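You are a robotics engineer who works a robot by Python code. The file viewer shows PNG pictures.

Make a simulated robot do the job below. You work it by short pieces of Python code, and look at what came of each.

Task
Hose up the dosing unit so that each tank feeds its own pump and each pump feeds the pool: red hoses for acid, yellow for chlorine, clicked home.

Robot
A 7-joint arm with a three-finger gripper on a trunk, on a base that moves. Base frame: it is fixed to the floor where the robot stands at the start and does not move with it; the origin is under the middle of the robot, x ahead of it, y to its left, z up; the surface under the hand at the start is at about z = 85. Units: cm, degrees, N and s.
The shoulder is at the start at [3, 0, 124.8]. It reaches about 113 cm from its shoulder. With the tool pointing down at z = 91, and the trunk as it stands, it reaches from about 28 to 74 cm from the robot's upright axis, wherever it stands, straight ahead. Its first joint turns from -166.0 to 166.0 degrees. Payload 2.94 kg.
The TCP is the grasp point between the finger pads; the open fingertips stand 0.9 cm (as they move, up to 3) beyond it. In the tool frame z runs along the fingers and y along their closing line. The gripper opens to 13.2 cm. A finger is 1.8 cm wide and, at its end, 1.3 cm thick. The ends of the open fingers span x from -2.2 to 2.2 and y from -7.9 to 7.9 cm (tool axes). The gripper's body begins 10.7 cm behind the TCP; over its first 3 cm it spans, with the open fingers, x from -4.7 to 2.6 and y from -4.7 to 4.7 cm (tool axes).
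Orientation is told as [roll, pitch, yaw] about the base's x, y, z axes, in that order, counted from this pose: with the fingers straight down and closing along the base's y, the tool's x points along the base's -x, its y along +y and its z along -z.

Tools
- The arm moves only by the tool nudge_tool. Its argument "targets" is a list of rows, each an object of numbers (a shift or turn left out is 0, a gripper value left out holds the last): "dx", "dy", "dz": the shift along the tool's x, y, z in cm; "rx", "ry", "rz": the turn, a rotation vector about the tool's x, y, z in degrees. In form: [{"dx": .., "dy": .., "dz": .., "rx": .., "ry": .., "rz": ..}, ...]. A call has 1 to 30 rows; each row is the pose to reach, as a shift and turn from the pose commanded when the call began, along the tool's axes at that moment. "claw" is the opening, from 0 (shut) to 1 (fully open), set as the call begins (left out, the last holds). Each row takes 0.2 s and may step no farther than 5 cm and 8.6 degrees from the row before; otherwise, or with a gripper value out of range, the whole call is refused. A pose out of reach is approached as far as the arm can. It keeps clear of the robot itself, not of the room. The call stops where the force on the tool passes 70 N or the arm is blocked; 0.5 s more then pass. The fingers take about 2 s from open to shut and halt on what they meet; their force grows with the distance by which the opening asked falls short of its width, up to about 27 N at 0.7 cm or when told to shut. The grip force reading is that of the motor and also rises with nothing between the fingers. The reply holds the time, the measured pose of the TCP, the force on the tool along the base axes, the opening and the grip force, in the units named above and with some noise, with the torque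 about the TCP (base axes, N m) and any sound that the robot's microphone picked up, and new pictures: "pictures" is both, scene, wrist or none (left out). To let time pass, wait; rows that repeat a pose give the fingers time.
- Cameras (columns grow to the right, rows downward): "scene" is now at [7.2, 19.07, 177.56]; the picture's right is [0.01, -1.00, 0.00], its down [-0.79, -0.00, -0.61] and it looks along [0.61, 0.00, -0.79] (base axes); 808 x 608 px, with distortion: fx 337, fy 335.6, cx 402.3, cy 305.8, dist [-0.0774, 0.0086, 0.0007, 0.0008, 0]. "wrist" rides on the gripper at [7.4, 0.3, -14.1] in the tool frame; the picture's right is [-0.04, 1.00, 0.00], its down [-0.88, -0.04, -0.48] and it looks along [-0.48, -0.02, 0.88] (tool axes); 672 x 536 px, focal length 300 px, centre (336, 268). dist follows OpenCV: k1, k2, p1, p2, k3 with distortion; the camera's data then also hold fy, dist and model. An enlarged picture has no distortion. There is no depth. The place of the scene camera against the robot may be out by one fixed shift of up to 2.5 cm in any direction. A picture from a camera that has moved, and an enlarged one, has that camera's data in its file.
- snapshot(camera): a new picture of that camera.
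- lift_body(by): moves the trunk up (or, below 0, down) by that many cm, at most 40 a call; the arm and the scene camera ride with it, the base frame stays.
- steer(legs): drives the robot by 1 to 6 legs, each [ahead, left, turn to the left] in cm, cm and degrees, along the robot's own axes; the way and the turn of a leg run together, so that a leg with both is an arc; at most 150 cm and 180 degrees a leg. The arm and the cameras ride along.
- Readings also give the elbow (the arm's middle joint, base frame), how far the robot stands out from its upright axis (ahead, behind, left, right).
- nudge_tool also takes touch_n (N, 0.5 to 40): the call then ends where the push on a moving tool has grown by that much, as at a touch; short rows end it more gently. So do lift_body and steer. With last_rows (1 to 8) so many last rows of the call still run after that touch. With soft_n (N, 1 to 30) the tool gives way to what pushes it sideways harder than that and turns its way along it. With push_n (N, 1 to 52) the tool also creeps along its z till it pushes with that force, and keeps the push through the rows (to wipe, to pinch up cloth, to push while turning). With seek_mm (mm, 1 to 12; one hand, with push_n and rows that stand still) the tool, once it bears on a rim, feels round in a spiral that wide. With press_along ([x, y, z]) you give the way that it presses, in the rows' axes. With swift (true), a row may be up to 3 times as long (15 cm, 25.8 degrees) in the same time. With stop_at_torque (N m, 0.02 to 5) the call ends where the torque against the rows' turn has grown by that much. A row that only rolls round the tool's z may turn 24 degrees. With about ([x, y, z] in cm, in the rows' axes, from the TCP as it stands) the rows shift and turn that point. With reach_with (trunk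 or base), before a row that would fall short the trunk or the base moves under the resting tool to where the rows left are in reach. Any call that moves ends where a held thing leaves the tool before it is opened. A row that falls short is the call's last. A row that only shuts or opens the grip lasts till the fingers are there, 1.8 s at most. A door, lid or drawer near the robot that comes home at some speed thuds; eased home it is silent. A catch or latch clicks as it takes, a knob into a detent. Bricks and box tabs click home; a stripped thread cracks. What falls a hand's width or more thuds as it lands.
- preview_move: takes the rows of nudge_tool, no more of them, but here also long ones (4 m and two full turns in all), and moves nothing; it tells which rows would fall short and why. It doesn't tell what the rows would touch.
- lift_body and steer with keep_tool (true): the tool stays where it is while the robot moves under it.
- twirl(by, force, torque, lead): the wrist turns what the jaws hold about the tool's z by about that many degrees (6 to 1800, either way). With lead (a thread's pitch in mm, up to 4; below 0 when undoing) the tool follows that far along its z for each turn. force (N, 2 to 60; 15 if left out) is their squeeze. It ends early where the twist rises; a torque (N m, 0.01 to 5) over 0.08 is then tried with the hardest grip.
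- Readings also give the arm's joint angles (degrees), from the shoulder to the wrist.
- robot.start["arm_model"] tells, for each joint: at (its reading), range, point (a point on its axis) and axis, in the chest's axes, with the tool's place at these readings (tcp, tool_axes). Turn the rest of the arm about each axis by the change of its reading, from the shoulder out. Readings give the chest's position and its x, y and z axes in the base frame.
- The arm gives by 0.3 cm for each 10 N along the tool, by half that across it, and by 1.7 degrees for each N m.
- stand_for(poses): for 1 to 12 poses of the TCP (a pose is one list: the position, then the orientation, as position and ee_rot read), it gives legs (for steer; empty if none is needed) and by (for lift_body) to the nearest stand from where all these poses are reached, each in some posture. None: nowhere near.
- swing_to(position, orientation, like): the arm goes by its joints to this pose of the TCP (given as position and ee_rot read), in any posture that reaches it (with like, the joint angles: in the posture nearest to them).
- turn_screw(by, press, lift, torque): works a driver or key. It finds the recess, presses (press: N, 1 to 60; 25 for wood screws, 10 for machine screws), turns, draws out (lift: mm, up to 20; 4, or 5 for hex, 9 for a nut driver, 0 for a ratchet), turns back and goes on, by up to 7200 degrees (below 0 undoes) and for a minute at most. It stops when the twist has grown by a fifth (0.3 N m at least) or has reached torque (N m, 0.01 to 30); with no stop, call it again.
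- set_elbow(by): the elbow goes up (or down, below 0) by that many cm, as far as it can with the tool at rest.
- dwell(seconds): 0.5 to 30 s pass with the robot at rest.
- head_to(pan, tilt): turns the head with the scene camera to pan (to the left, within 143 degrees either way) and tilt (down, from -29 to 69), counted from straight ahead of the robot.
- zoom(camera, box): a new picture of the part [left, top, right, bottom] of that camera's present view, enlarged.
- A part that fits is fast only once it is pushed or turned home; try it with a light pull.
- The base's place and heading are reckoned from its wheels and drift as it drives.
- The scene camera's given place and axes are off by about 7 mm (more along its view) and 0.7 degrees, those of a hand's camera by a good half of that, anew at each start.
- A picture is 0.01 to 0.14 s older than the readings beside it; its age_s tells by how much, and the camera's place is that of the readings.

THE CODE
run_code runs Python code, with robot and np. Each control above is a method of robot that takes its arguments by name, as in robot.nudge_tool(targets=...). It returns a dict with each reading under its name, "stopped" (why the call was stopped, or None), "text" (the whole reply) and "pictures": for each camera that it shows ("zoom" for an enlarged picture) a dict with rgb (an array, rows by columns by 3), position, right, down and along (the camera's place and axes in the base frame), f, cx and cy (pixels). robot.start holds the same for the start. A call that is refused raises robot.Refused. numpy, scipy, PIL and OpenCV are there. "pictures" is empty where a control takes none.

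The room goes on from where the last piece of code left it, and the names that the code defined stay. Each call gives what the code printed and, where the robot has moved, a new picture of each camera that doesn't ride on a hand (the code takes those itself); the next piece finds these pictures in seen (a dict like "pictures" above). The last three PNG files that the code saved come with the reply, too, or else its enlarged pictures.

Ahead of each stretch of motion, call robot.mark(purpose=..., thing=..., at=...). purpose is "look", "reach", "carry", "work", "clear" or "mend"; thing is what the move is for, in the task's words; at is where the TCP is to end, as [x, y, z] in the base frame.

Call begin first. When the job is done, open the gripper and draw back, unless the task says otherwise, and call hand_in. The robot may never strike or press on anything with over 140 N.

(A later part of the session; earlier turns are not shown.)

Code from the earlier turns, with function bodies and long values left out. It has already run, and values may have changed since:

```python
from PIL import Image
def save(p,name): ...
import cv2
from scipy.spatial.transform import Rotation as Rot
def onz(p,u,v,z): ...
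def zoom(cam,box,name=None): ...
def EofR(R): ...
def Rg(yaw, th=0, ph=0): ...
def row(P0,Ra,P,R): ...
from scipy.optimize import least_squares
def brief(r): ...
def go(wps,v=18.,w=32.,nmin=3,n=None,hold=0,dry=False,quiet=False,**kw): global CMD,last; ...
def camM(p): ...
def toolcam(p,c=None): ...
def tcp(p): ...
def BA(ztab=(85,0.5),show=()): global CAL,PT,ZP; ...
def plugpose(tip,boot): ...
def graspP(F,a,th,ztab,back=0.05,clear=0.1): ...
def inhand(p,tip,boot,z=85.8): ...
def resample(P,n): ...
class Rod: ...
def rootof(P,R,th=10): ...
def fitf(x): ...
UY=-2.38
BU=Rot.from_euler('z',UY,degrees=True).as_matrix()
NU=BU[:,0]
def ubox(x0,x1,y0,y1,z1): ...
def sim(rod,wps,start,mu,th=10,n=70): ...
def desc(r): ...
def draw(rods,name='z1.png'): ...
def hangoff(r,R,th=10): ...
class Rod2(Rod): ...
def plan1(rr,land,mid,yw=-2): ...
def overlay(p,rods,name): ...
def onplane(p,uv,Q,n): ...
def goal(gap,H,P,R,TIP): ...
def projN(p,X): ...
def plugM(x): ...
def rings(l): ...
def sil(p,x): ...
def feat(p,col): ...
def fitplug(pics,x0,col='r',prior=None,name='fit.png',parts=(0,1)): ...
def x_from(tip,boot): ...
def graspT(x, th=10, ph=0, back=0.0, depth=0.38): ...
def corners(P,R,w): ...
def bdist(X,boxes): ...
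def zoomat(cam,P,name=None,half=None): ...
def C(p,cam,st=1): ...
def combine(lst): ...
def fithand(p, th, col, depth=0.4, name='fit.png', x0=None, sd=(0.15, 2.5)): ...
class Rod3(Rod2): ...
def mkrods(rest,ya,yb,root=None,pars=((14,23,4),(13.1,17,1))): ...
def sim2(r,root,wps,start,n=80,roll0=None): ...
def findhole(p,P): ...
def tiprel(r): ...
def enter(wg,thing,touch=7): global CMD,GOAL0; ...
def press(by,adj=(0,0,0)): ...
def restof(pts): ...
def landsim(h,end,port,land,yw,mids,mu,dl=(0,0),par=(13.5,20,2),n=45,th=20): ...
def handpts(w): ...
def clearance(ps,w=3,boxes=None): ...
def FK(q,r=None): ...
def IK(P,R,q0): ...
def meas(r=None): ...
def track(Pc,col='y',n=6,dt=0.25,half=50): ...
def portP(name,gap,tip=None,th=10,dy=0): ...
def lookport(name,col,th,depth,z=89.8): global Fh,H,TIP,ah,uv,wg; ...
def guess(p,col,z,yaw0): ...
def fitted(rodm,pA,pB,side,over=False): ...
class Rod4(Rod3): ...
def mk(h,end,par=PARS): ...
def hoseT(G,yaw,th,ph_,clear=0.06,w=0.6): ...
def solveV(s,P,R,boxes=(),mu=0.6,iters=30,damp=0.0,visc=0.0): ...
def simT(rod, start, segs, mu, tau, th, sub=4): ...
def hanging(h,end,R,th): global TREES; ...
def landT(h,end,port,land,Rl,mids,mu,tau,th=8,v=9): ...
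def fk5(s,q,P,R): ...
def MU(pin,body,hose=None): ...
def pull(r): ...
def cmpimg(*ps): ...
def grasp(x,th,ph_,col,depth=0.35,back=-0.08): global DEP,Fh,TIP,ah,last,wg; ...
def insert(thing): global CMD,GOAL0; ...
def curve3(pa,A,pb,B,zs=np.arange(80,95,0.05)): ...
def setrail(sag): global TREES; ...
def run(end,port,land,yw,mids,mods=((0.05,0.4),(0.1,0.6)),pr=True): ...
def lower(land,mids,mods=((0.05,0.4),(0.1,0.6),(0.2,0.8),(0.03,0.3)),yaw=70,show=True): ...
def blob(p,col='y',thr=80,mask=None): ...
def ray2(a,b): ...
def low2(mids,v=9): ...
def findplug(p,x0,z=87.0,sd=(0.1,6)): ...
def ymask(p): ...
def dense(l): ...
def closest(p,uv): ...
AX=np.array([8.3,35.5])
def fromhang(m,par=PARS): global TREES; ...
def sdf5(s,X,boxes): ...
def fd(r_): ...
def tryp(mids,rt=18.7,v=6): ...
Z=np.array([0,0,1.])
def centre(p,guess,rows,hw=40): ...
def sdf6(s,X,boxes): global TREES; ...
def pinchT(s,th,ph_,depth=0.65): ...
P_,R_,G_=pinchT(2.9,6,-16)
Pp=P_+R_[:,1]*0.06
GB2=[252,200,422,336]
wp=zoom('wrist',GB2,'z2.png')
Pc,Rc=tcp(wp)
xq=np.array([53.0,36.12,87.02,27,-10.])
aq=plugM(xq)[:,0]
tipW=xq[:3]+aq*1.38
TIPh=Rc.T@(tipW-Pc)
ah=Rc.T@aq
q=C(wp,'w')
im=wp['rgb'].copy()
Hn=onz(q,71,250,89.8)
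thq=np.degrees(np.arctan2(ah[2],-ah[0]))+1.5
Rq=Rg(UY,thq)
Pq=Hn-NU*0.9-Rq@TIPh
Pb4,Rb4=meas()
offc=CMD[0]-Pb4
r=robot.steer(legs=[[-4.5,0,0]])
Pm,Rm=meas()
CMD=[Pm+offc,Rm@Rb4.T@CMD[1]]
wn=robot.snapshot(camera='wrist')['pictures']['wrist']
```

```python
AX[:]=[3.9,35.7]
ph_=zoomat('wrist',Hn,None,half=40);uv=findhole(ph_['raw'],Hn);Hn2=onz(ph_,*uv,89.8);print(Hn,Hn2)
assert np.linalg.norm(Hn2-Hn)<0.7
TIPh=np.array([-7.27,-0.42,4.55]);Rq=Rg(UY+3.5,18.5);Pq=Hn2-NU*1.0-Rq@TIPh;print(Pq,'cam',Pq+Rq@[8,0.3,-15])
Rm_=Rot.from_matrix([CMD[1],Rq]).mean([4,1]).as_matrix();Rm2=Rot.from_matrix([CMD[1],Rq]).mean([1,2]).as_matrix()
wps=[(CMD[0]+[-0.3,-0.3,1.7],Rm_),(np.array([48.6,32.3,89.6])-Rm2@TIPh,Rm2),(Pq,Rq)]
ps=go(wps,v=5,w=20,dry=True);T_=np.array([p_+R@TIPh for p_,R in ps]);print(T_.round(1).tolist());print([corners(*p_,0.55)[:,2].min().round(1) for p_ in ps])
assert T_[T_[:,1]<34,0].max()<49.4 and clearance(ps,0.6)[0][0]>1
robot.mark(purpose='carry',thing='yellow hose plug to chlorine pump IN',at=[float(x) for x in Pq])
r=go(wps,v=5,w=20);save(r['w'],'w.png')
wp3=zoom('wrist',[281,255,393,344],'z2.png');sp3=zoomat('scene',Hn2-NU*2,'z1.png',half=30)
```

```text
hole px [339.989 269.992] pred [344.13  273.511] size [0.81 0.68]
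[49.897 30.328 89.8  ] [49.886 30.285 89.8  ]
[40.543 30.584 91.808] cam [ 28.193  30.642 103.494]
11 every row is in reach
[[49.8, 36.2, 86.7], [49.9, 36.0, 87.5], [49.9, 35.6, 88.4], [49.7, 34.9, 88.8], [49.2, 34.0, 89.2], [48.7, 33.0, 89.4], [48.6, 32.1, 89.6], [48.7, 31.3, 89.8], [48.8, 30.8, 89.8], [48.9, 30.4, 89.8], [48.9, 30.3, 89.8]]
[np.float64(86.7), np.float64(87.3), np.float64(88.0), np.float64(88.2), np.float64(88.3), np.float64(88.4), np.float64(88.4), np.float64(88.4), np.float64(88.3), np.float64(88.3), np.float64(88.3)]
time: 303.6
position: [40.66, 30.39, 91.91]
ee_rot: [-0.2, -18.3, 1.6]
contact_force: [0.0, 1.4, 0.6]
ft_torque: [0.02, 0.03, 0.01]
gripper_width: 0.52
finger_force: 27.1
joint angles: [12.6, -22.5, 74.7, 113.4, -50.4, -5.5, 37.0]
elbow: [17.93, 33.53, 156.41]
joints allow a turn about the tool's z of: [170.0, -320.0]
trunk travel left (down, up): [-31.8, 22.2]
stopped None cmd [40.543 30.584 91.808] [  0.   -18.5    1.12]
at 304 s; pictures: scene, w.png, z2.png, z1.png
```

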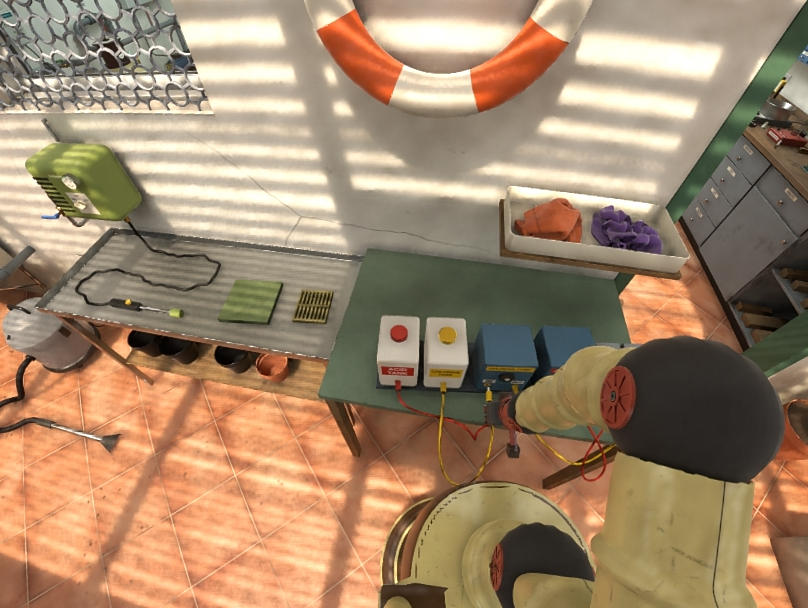

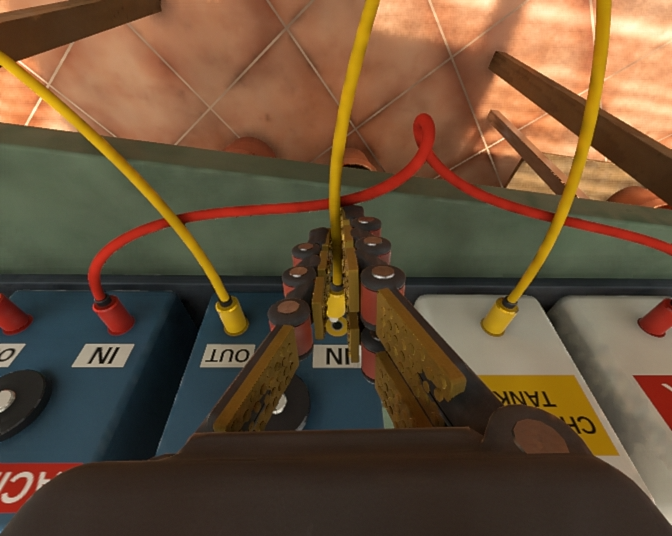

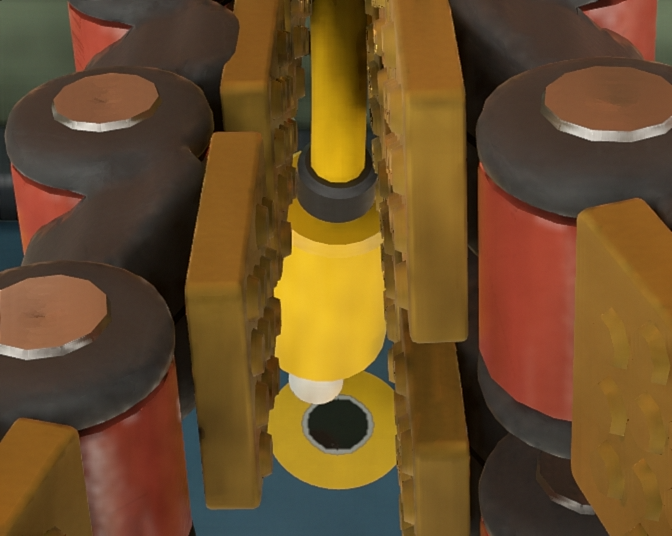

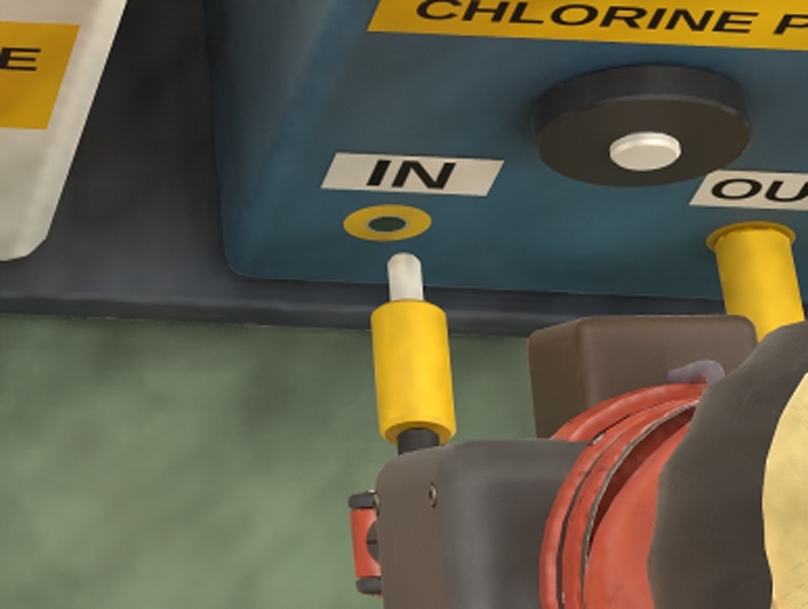

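```python
q3=C(wp3,'w');uvh=(338,425);H=onz(q3,*uvh,89.8);Hs=onz(sp3,387.5,224,89.8);s3=dict(sp3);s3['position']=sp3['position']+(H-Hs);print(H,Hs)
def pdist(poly,p):
    return -cv2.pointPolygonTest(np.asarray(poly,np.float32).reshape(-1,1,2),(float(p[0]),float(p[1])),True)
def fitman(obs,x0,name='fit.png',prior=None):
    def res(x):
        o=[]
        for p,pts in obs:
            S_=sil(p,x)[1];sc=p['f']/((x[:3]-p['position'])@p['along'])
            o+=[pdist(S_[k][0],uv)/sc/0.03 for k,uv in pts]
        if prior: o+=[(x[i]-m)/s for i,(m,s) in prior.items()]
        return np.array(o)
    s=least_squares(res,np.array(x0,float),x_scale=[1,1,1,20,20],jac=lambda x:np.array([(res(x+d)-res(x-d))/(2*d.sum()) for d in np.diag([.01,.01,.01,.2,.2])]).T);x=s.x
    ims=[]
    for p,pts in obs:
        im=p['rgb'].copy()
        for uv,_ in sil(p,x)[1]: cv2.polylines(im,[np.round(uv).astype(np.int32)],True,(0,255,255),1)
        ims.append(cv2.resize(im,(int(im.shape[1]*536/im.shape[0]),536)))
    Image.fromarray(np.hstack(ims)).save(name);print(x,'rms',np.sqrt(np.mean(s.fun**2)).round(2),'sd',np.sqrt(np.diag(np.linalg.inv(s.jac.T@s.jac))).round(2));return x
q3['rgb']=wp3['rgb']
Pc,Rc=tcp(wp3);x0=np.r_[Pc+Rc@TIPh-NU*1.38+[0,-0.1,0],-3,0]
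ow=[(1,(316,404)),(1,(289,384)),(1,(343,386)),(1,(298,398)),(1,(334,398)),(0,(326,380)),(0,(386,326)),(0,(368,365)),(0,(287,367)),(2,(298,180)),(2,(297,195))]
os_=[(1,(405,253)),(1,(388,275)),(1,(422,275)),(1,(390,295)),(1,(424,295)),(0,(371,320)),(0,(447,320)),(0,(379,420)),(0,(455,420)),(0,(375,370)),(0,(451,370)),(0,(408,300)),(0,(390,446)),(0,(447,443))]
xq=fitman([(q3,ow),(s3,os_)],x0)
tipW=xq[:3]+plugM(xq)[:,0]*1.38;print('tip rel hole',BU.T@(tipW-H),'in hand',Rc.T@(tipW-Pc),Rc.T@(xq[:3]-plugM(xq)[:,0]*3.35-Pc))
```

```text
[49.932 30.5   89.8  ] [49.895 30.44  89.8  ]
[47.833 30.326 89.713 -4.719 -3.202] rms 0.42 sd [0.02 0.01 0.03 0.29 0.83]
tip rel hole [-0.714 -0.318 -0.164] in hand [-7.448 -0.597  4.85 ] [-3.071 -0.09   3.129]
at 304 s; pictures: fit.png
```

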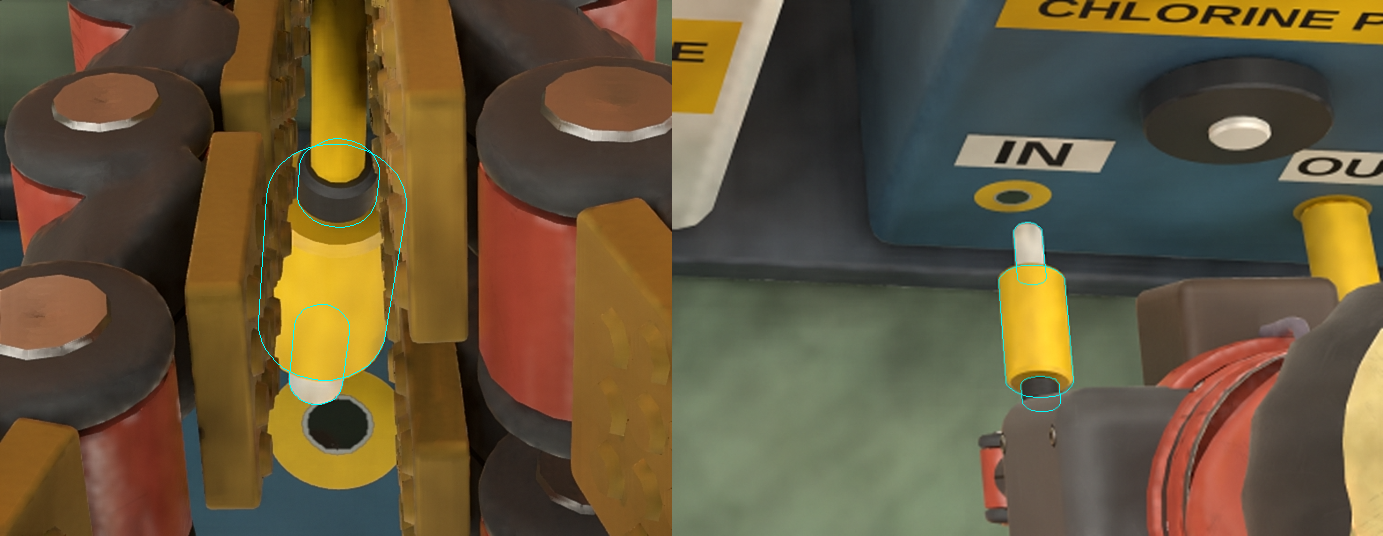

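```python
dR=Rot.from_euler('z',2.3,degrees=True).as_matrix()@Rot.from_rotvec(-BU[:,1]*np.radians(2.5)).as_matrix()
tgt=H-NU*0.22
P1=CMD[0]+(tgt+dR@(Pc-tipW)-Pc);R1=dR@CMD[1];print(P1,EofR(R1),'cam',P1+R1@[8,0.3,-15])
r=go([(P1,R1)],v=2,w=8,quiet=True);print(r['contact_force'],r['joint angles'])
wp4=zoom('wrist',[281,255,393,344],'z2.png');sp4=zoomat('scene',Hn2-NU*2,'z1.png',half=30)
```

```text
[40.949 30.535 91.594] [ -0.163 -20.995   3.475] cam [ 28.109  30.099 102.731]
[0.3, 0.1, -0.1] [13.7, -26.3, 79.2, 111.7, -50.8, -7.6, 34.3]
at 305 s; pictures: scene, z2.png, z1.png
```

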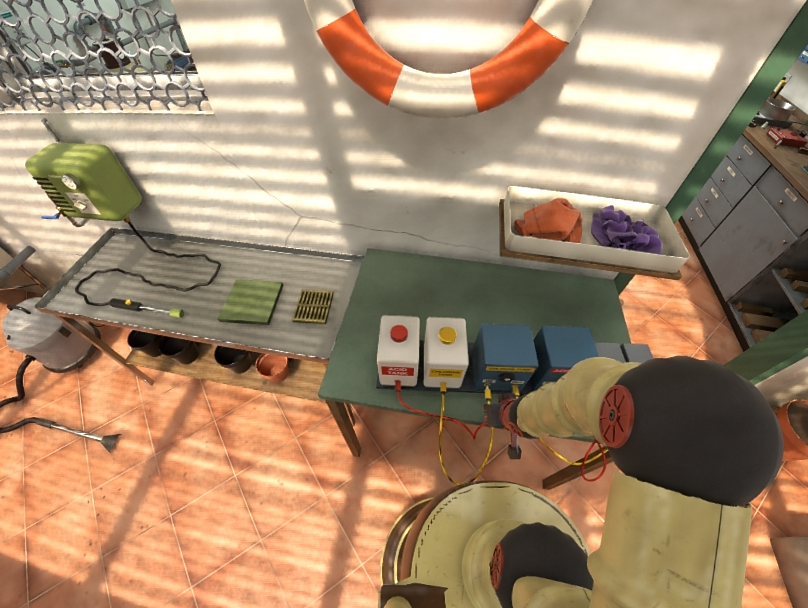

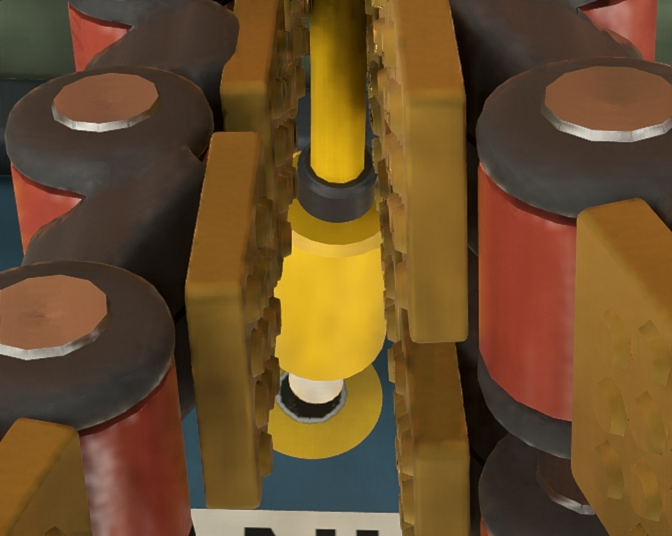

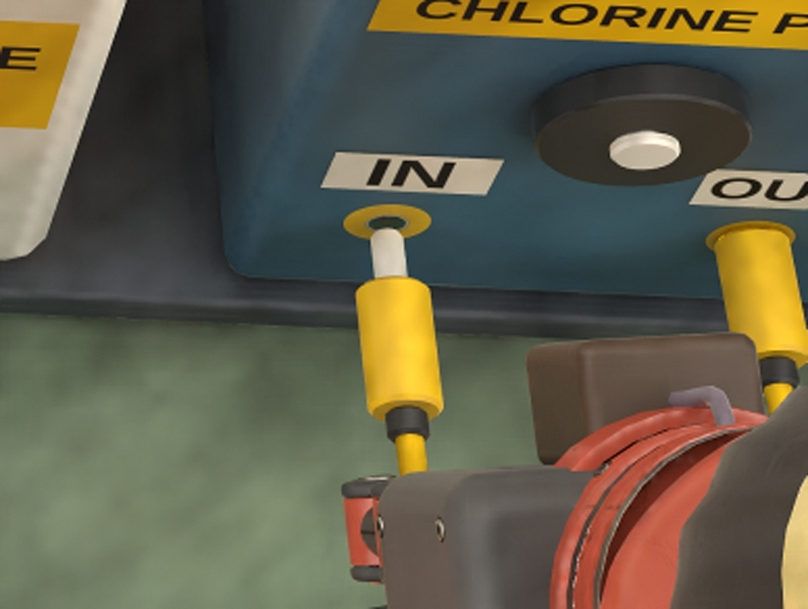

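```python
q4=C(wp4,'w');q4['rgb']=wp4['rgb'];H=onz(q4,312,393.5,89.8);Hs=onz(sp4,387.5,222.5,89.8);s4=dict(sp4);s4['position']=sp4['position']+(H-Hs)
os4=[(1,(387,229)),(1,(372,250)),(1,(405,250)),(1,(373,272)),(1,(407,272)),(0,(356,296)),(0,(431,296)),(0,(366,400)),(0,(442,400)),(0,(361,350)),(0,(437,350)),(0,(392,277)),(2,(387,428)),(2,(429,428))]
xq=fitman([(q4,ow),(s4,os4)],xq+[0.5,0.2,0.1,2,2])
tipW=xq[:3]+plugM(xq)[:,0]*1.38;d=BU.T@(tipW-H);print(d);assert abs(d[1])<0.15 and abs(d[2])<0.15
G0=CMD[0]+(H-tipW)
robot.mark(purpose='work',thing='yellow hose plug into chlorine pump IN',at=[float(x) for x in G0+NU*0.95])
r=go([(G0-NU*0.05,CMD[1]),(G0+NU*0.95,CMD[1])],v=1.2,touch_n=3,hold=2,quiet=True);print(r['stopped'],r['contact_force'],r.get('mean force'))
wp5=zoom('wrist',[281,255,393,344],'z2.png');sp5=zoomat('scene',Hn2-NU*2,'z1.png',half=30)
```

```text
[48.502 30.416 89.802 -2.358 -0.169] rms 0.5 sd [0.03 0.01 0.02 0.27 0.85]
[-0.234  0.045 -0.002]
stopped in row 7: the force on the tool changed by as much as was asked; the commanded pose now lies on the row's line, as far along as the tool got [-0.2, 0.1, 0.7] None
at 307 s; pictures: scene, fit.png, z2.png, z1.png
```

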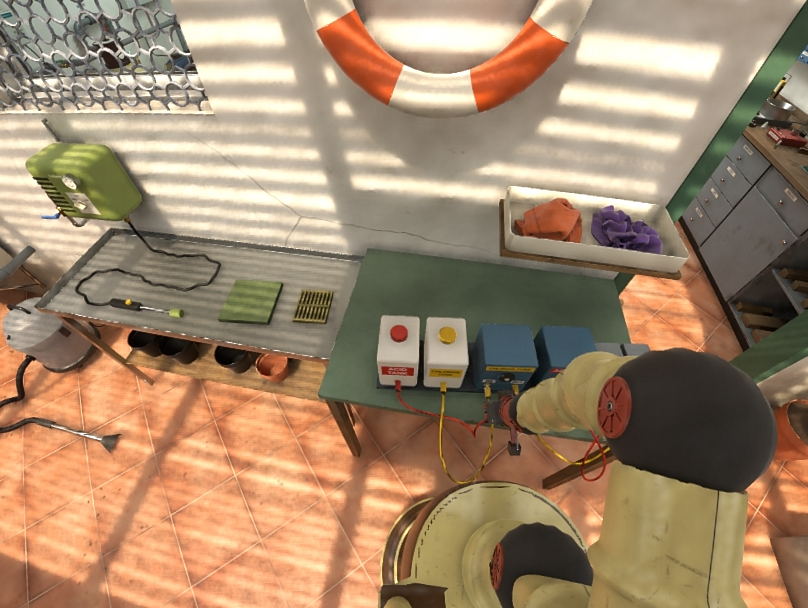

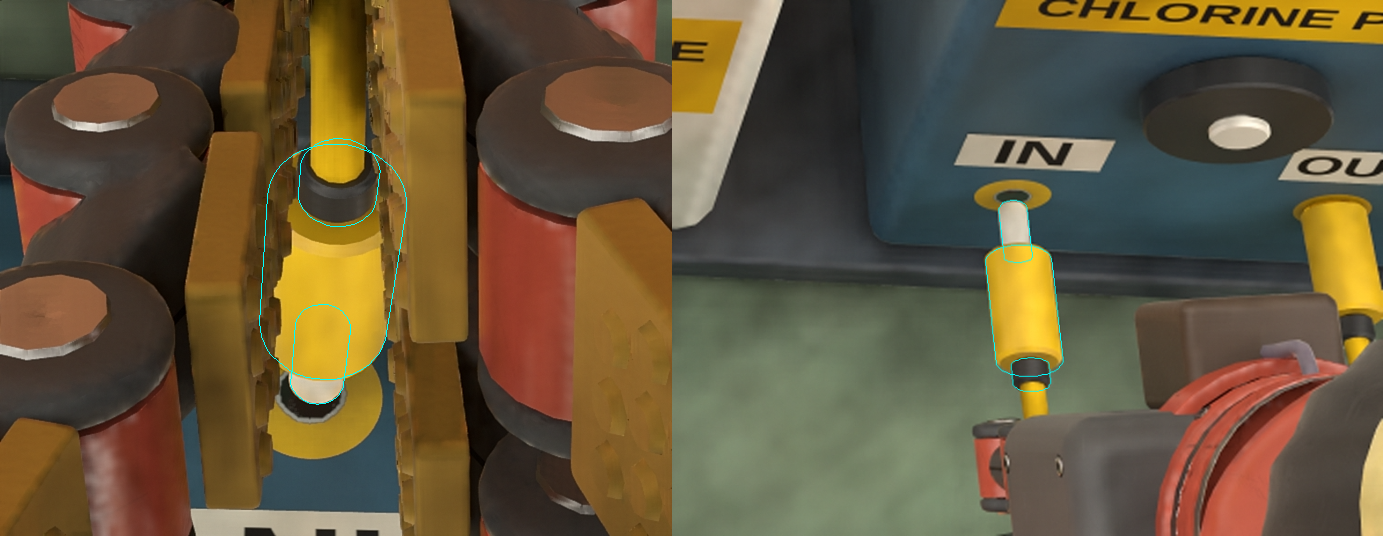

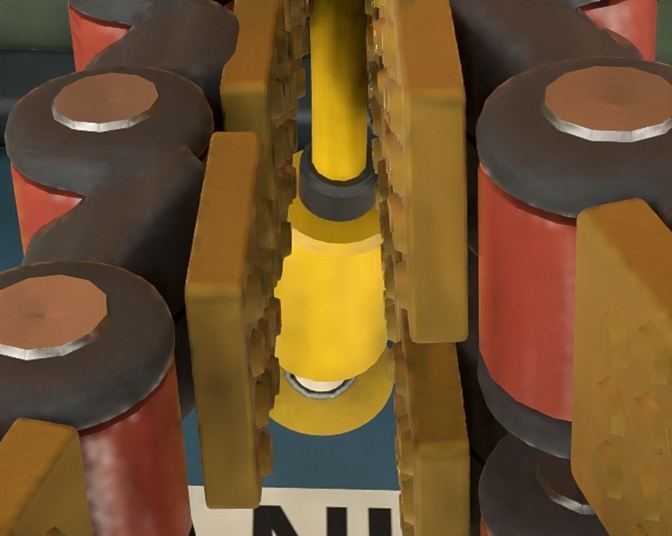

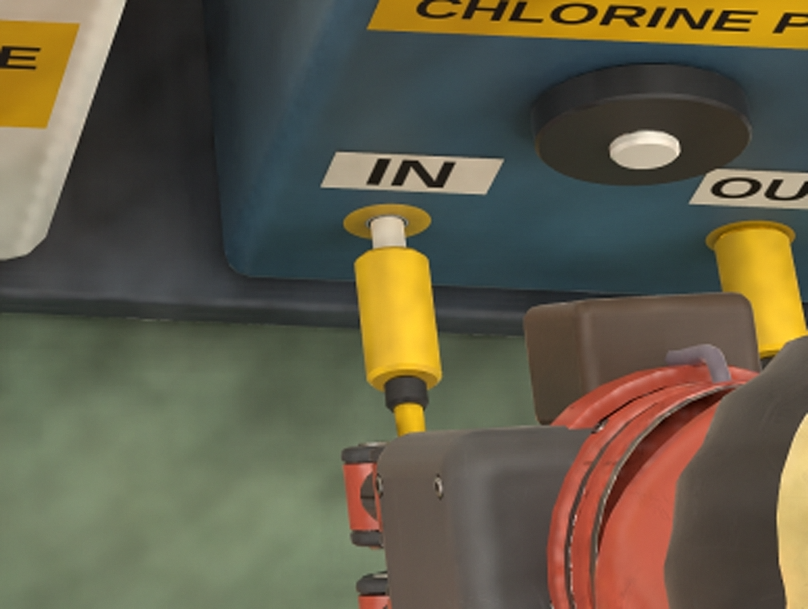

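```python
Pm,Rm=meas();print(Pm,G0,CMD[0]);CMD=[G0+NU*((Pm-G0)@NU),R1]
r=go([(CMD[0]+NU*0.5+Z*0.04,CMD[1])],v=1.0,touch_n=10,hold=2,quiet=True);print(r['stopped'],r['contact_force'],r.get('mean force'),[l for l in r['text'].split('\n') if 'heard' in l],BU.T@(meas()[0]-Pm))
wp6=zoom('wrist',[281,255,393,344],'z2.png');sp6=zoomat('scene',Hn2-NU*2,'z1.png',half=30)
```

```text
[41.754 30.372 91.626] [41.181 30.48  91.597] [41.75 30.39 91.6 ]
None [-3.4, 0.6, -0.7] [-3.76, 0.03, -0.15] [] [ 0.38  -0.022  0.092]
at 308 s; pictures: scene, z2.png, z1.png
```

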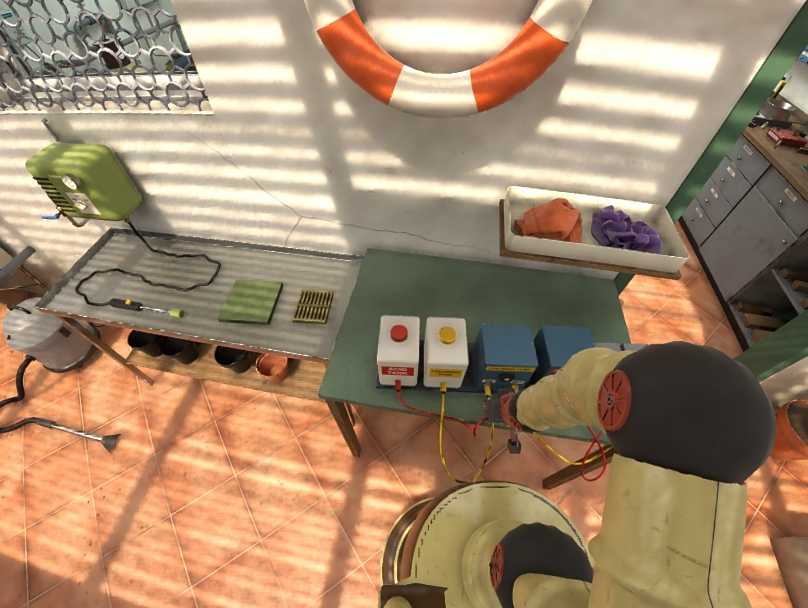

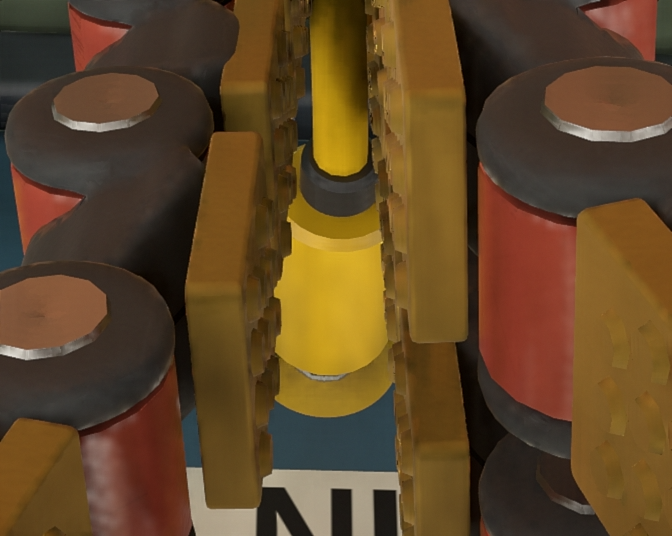

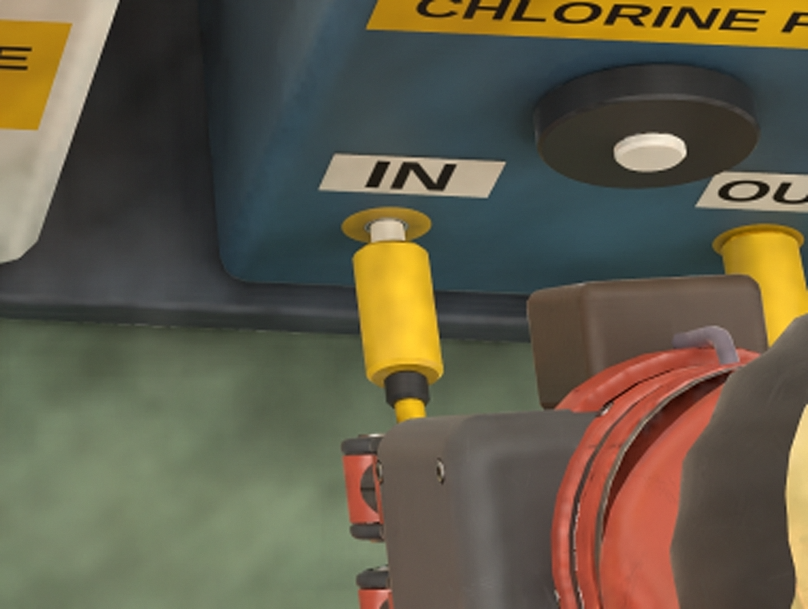

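```python
r=go([(CMD[0]+NU*0.3+Z*0.02,CMD[1])],v=1.0,touch_n=12,hold=2,quiet=True);print(r['stopped'],r['contact_force'],r.get('mean force'),[l for l in r['text'].split('\n') if 'heard' in l],BU.T@(meas()[0]-Pm))
wp7=zoom('wrist',[281,255,393,344],'z2.png');sp7=zoomat('scene',Hn2-NU*2,'z1.png',half=30)
```

```text
None [-7.2, 0.6, -1.6] [-6.94, 0.43, -0.17] [] [ 0.631 -0.027  0.07 ]
at 310 s; pictures: scene, z2.png, z1.png
```

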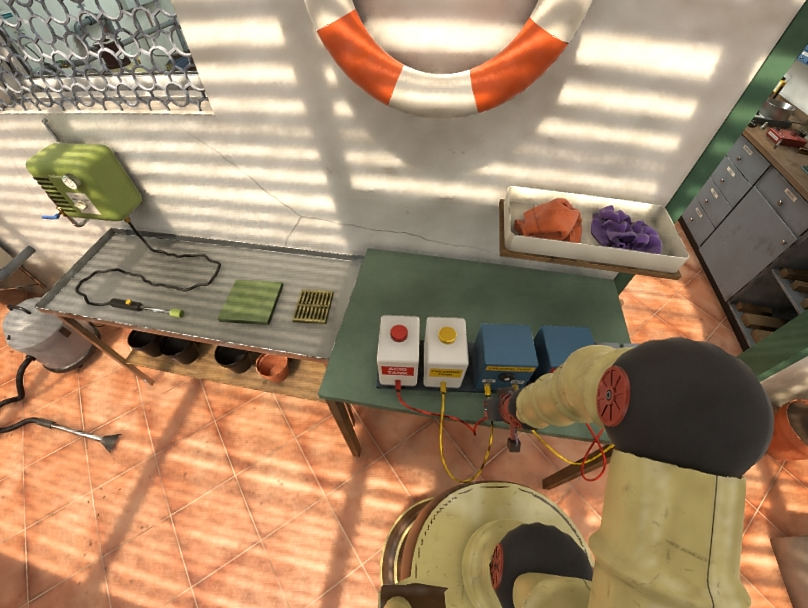

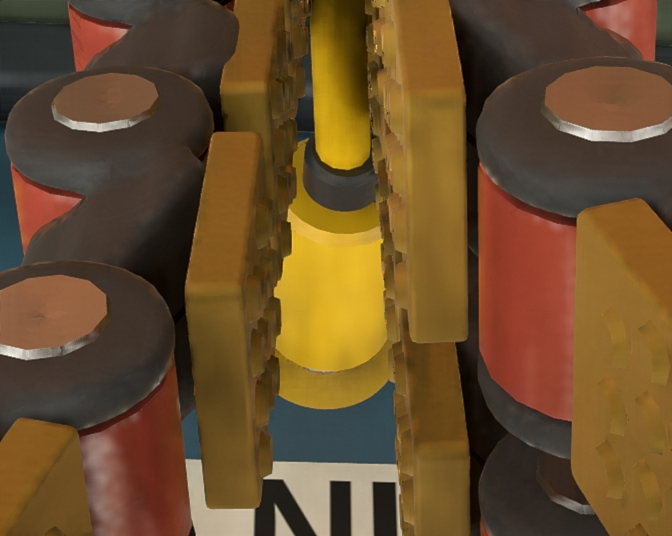

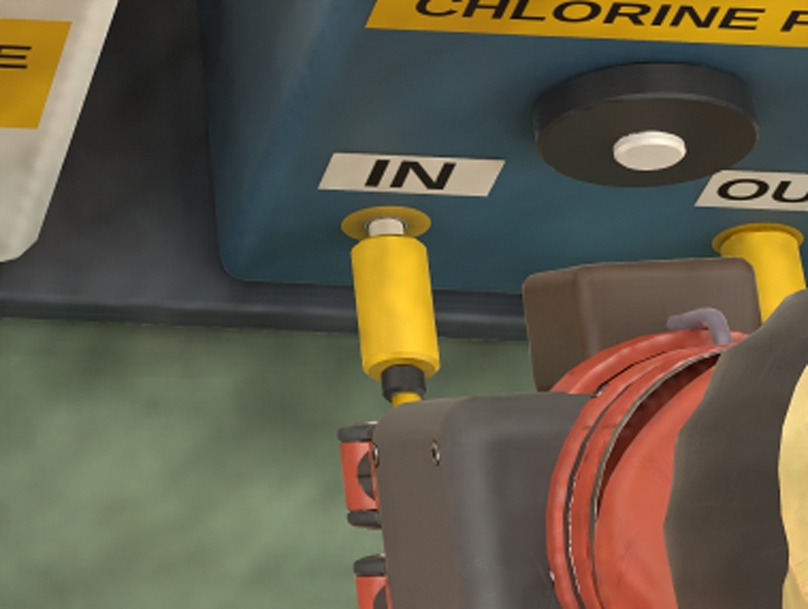

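```python
r=go([(CMD[0]+NU*0.55+Z*0.04,CMD[1])],v=1.2,touch_n=14,hold=2,quiet=True);print(r['stopped'],r['contact_force'],r.get('mean force'),[l for l in r['text'].split('\n') if 'heard' in l],BU.T@(meas()[0]-Pm),r['gripper_width'])
wp8=zoom('wrist',[281,255,393,344],'z2.png');sp8=zoomat('scene',Hn2-NU*2,'z1.png',half=30)
```

```text
None [-10.2, 0.0, -0.4] [-10.79, 0.32, -0.39] [] [0.937 0.028 0.022] 0.52
at 311 s; pictures: scene, z2.png, z1.png
```

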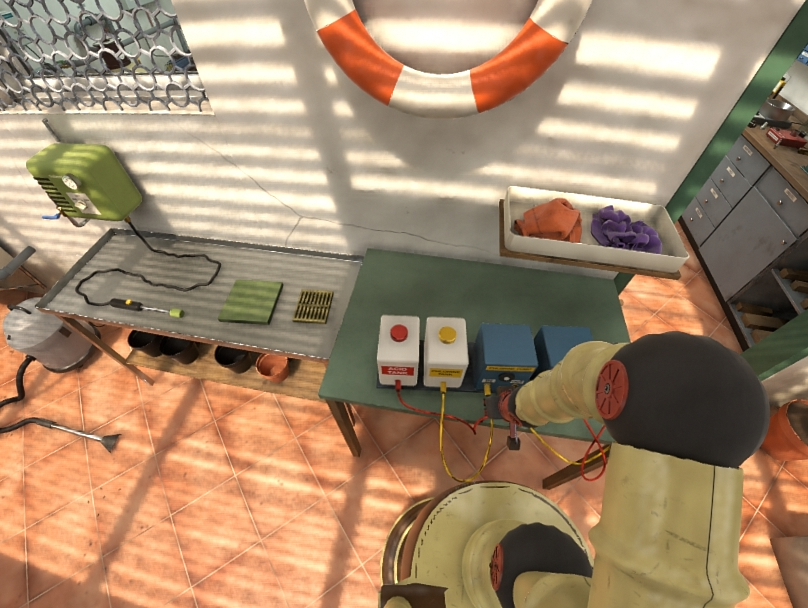

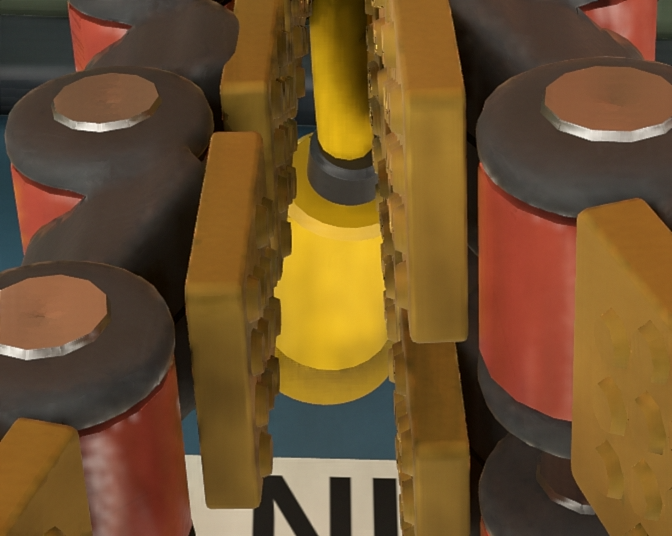

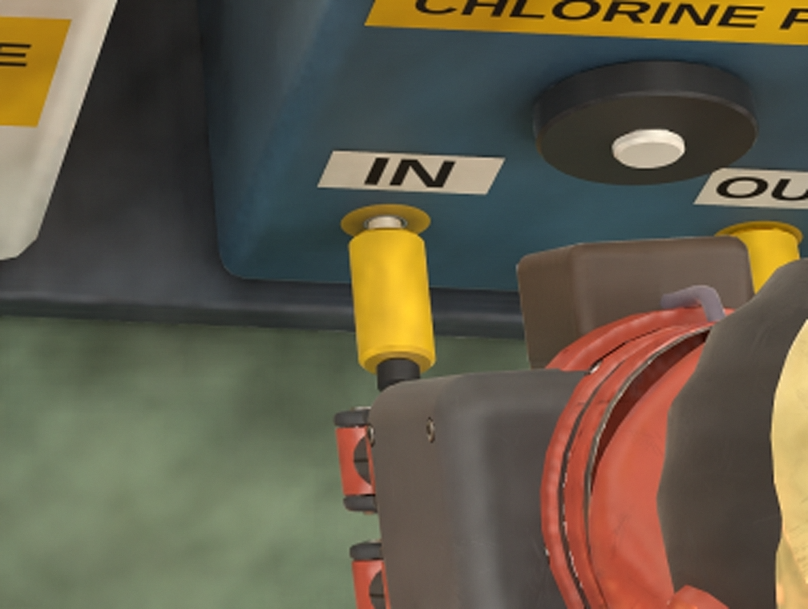

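```python
r=go([(CMD[0]+NU*0.5+Z*0.1-BU[:,1]*0.08,CMD[1])],v=1.2,touch_n=10,hold=2,quiet=True);print(r['stopped'],r['contact_force'],r.get('mean force'),[l for l in r['text'].split('\n') if 'heard' in l],BU.T@(meas()[0]-Pm),r['gripper_width'])
wp9=zoom('wrist',[281,255,393,344],'z2.png');sp9=zoomat('scene',Hn2-NU*2,'z1.png',half=30)
```

```text
None [-12.6, 1.5, -0.8] [-11.7, 1.35, -0.03] ['heard: snap'] [ 1.24  -0.057  0.054] 0.52
at 313 s; pictures: scene, z2.png, z1.png
```

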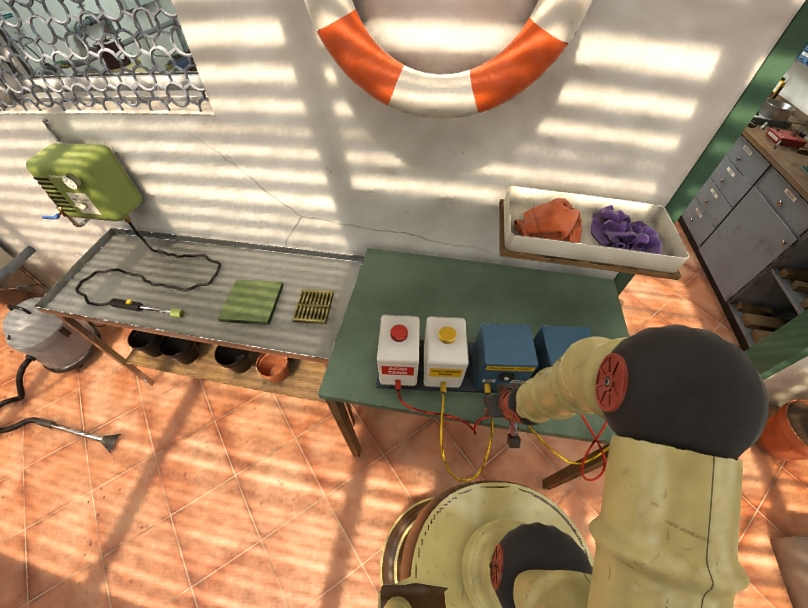

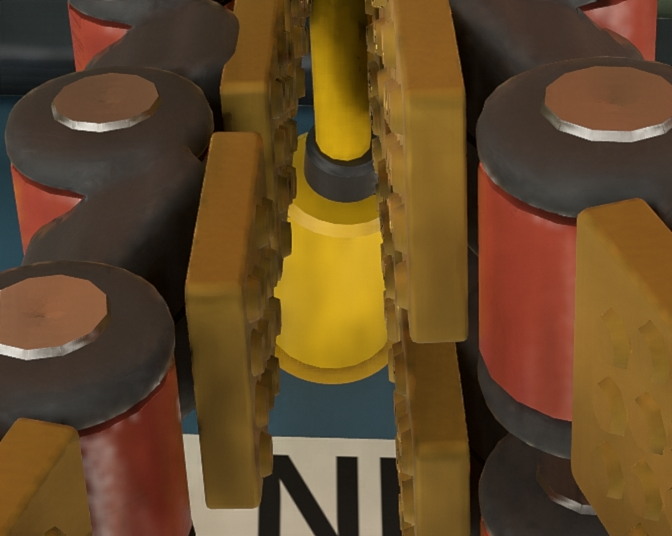

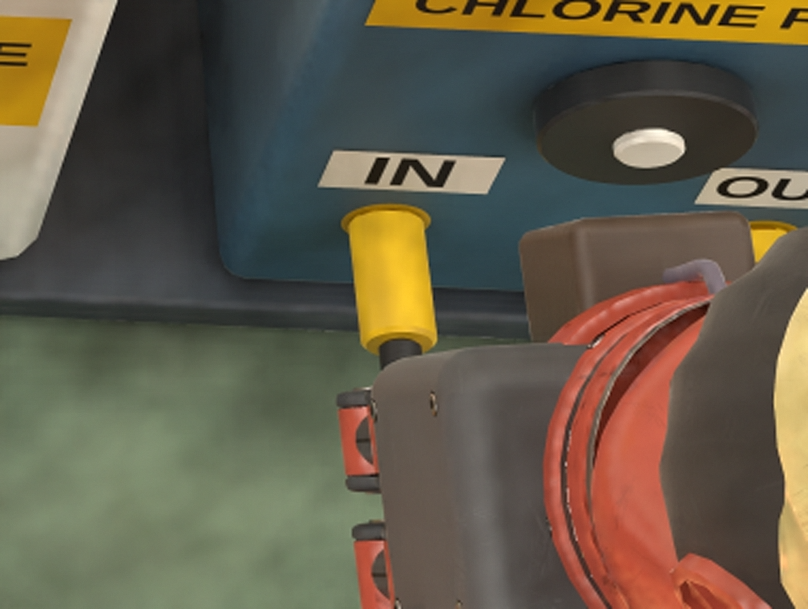

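```python
r=go([(CMD[0]-NU*1.25-Z*0.15+BU[:,1]*0.06,CMD[1])],v=2,hold=3,quiet=True);print(r['stopped'],r.get('mean force'),[l for l in r['text'].split('\n') if 'heard' in l],BU.T@(meas()[0]-Pm),r['gripper_width'])
wp10=zoom('wrist',[281,255,393,344],'z2.png');sp10=zoomat('scene',Hn2-NU*2,'z1.png',half=30)
```

```text
None [2.55, 0.37, -0.34] [] [ 0.7   -0.053  0.094] 0.52
at 315 s; pictures: scene, z2.png, z1.png
```

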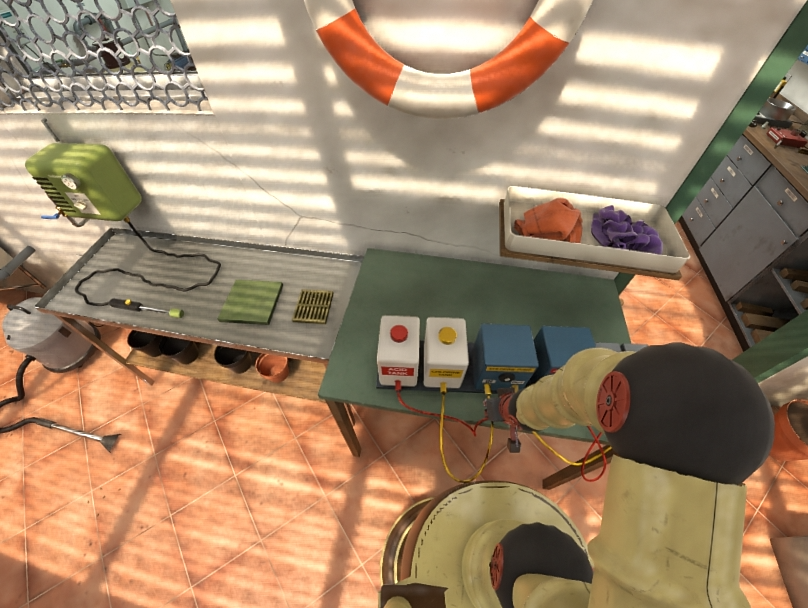

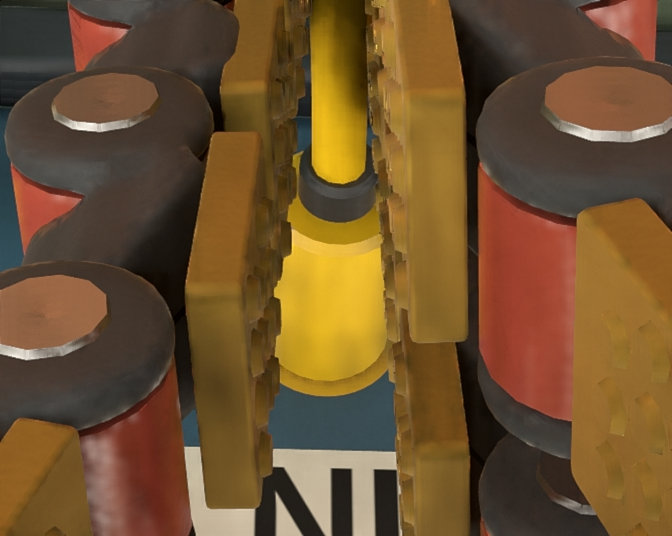

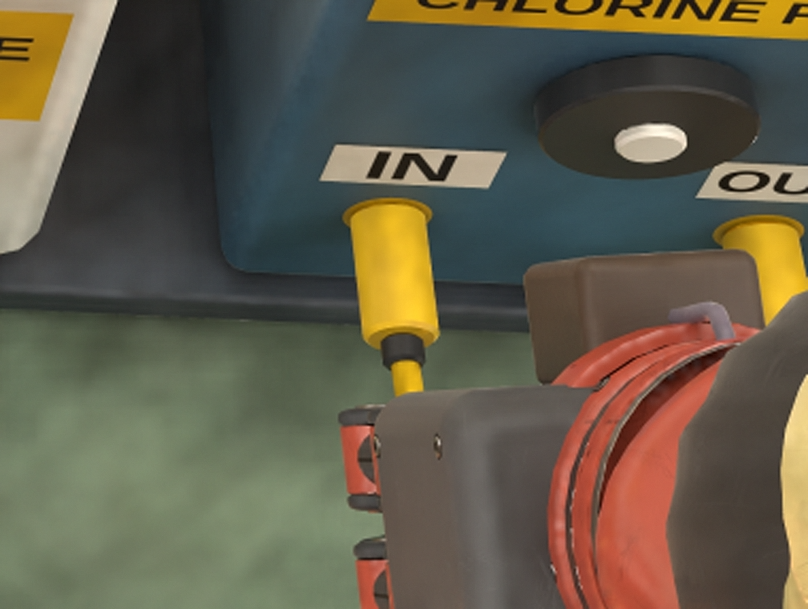

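```python
wps=[(CMD[0]+[-0.6,0,4],Rg(3,18)),(np.array([42,30.5,118.]),Rg(0,0))]
ps=go(wps,v=14,dry=True);c=clearance(ps,9);print(c,min(np.linalg.norm((p_+R@[8,0.3,-15])[:2]-AX) for p_,R in ps));assert c[0][0]>2
robot.mark(purpose='clear',thing='yellow hose',at=[42,30.5,118.])
r=robot.nudge_tool(targets=[{}],claw=0.18);last=r;print(r['gripper_width'],r['contact_force'],[l for l in r['text'].split('\n') if 'heard' in l])
r=go(wps,v=14,claw=0.8);print([l for l in r['text'].split('\n') if 'heard' in l]);save(r['w'],'w.png')
ims=[]
for k in PT:
    p=zoomat('wrist',PT[k]-NU*0.5+[0,0,2],None,half=45);im=cv2.resize(p['rgb'][::-1,::-1].copy(),(448,357));cv2.putText(im,k,(8,30),0,1,(255,255,255),2);ims.append(im)
Image.fromarray(np.vstack([np.hstack(ims[:4]),np.hstack(ims[4:8])])).save('ports.png');print(list(PT))
zoomat('scene',[45,25,90],'z1.png',half=170);
```

```text
12 would fall short: row 7, 8, 9, 10, 11, 12 (row 7: joint 4, 5 at its end (1 is at the shoulder); short by 2.4 cm and 3.0 degrees; another posture of the arm reaches the last pose; with reach_with the robot looks for a place from which the rows are in reach)
((np.float64(5.21), 0, array([1.3 , 5.55, 0.3 , 1.1 ])), np.float64(3.46)) 26.160737223766564
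2.4 [-0.5, 0.5, 0.2] []
time: 319.6
position: [42.02, 30.21, 105.63]
ee_rot: [1.2, -10.2, 1.8]
contact_force: [-0.2, 0.7, -0.6]
ft_torque: [-0.02, 0.0, 0.02]
gripper_width: 10.54
finger_force: 0.1
joint angles: [12.1, 4.1, 9.5, 143.5, -164.1, -13.5, 151.0]
elbow: [17.33, 33.84, 168.95]
out of reach, approached as far as the arm can: row 7 (row 7: joint 4, 5 at its end (1 is at the shoulder); short by 2.4 cm and 3.0 degrees)
joints allow a turn about the tool's z of: [20.0, -320.0]
trunk travel left (down, up): [-31.8, 22.2]
stopped None cmd [ 42.   30.5 118. ] [ 0.  0. -0.]
[]
['AI', 'AO', 'AP', 'AT', 'CI', 'CO', 'CP', 'CT', 'R1ab', 'R1at', 'R1bb', 'R1bt', 'R2ab', 'R2at', 'R2bb', 'R2bt', 'Y1ab', 'Y1at', 'Y1bb', 'Y1bt', 'Y2ab', 'Y2at', 'Y2bb', 'Y2bt', 'shelf']
at 320 s; pictures: scene, w.png, ports.png, z1.png
```

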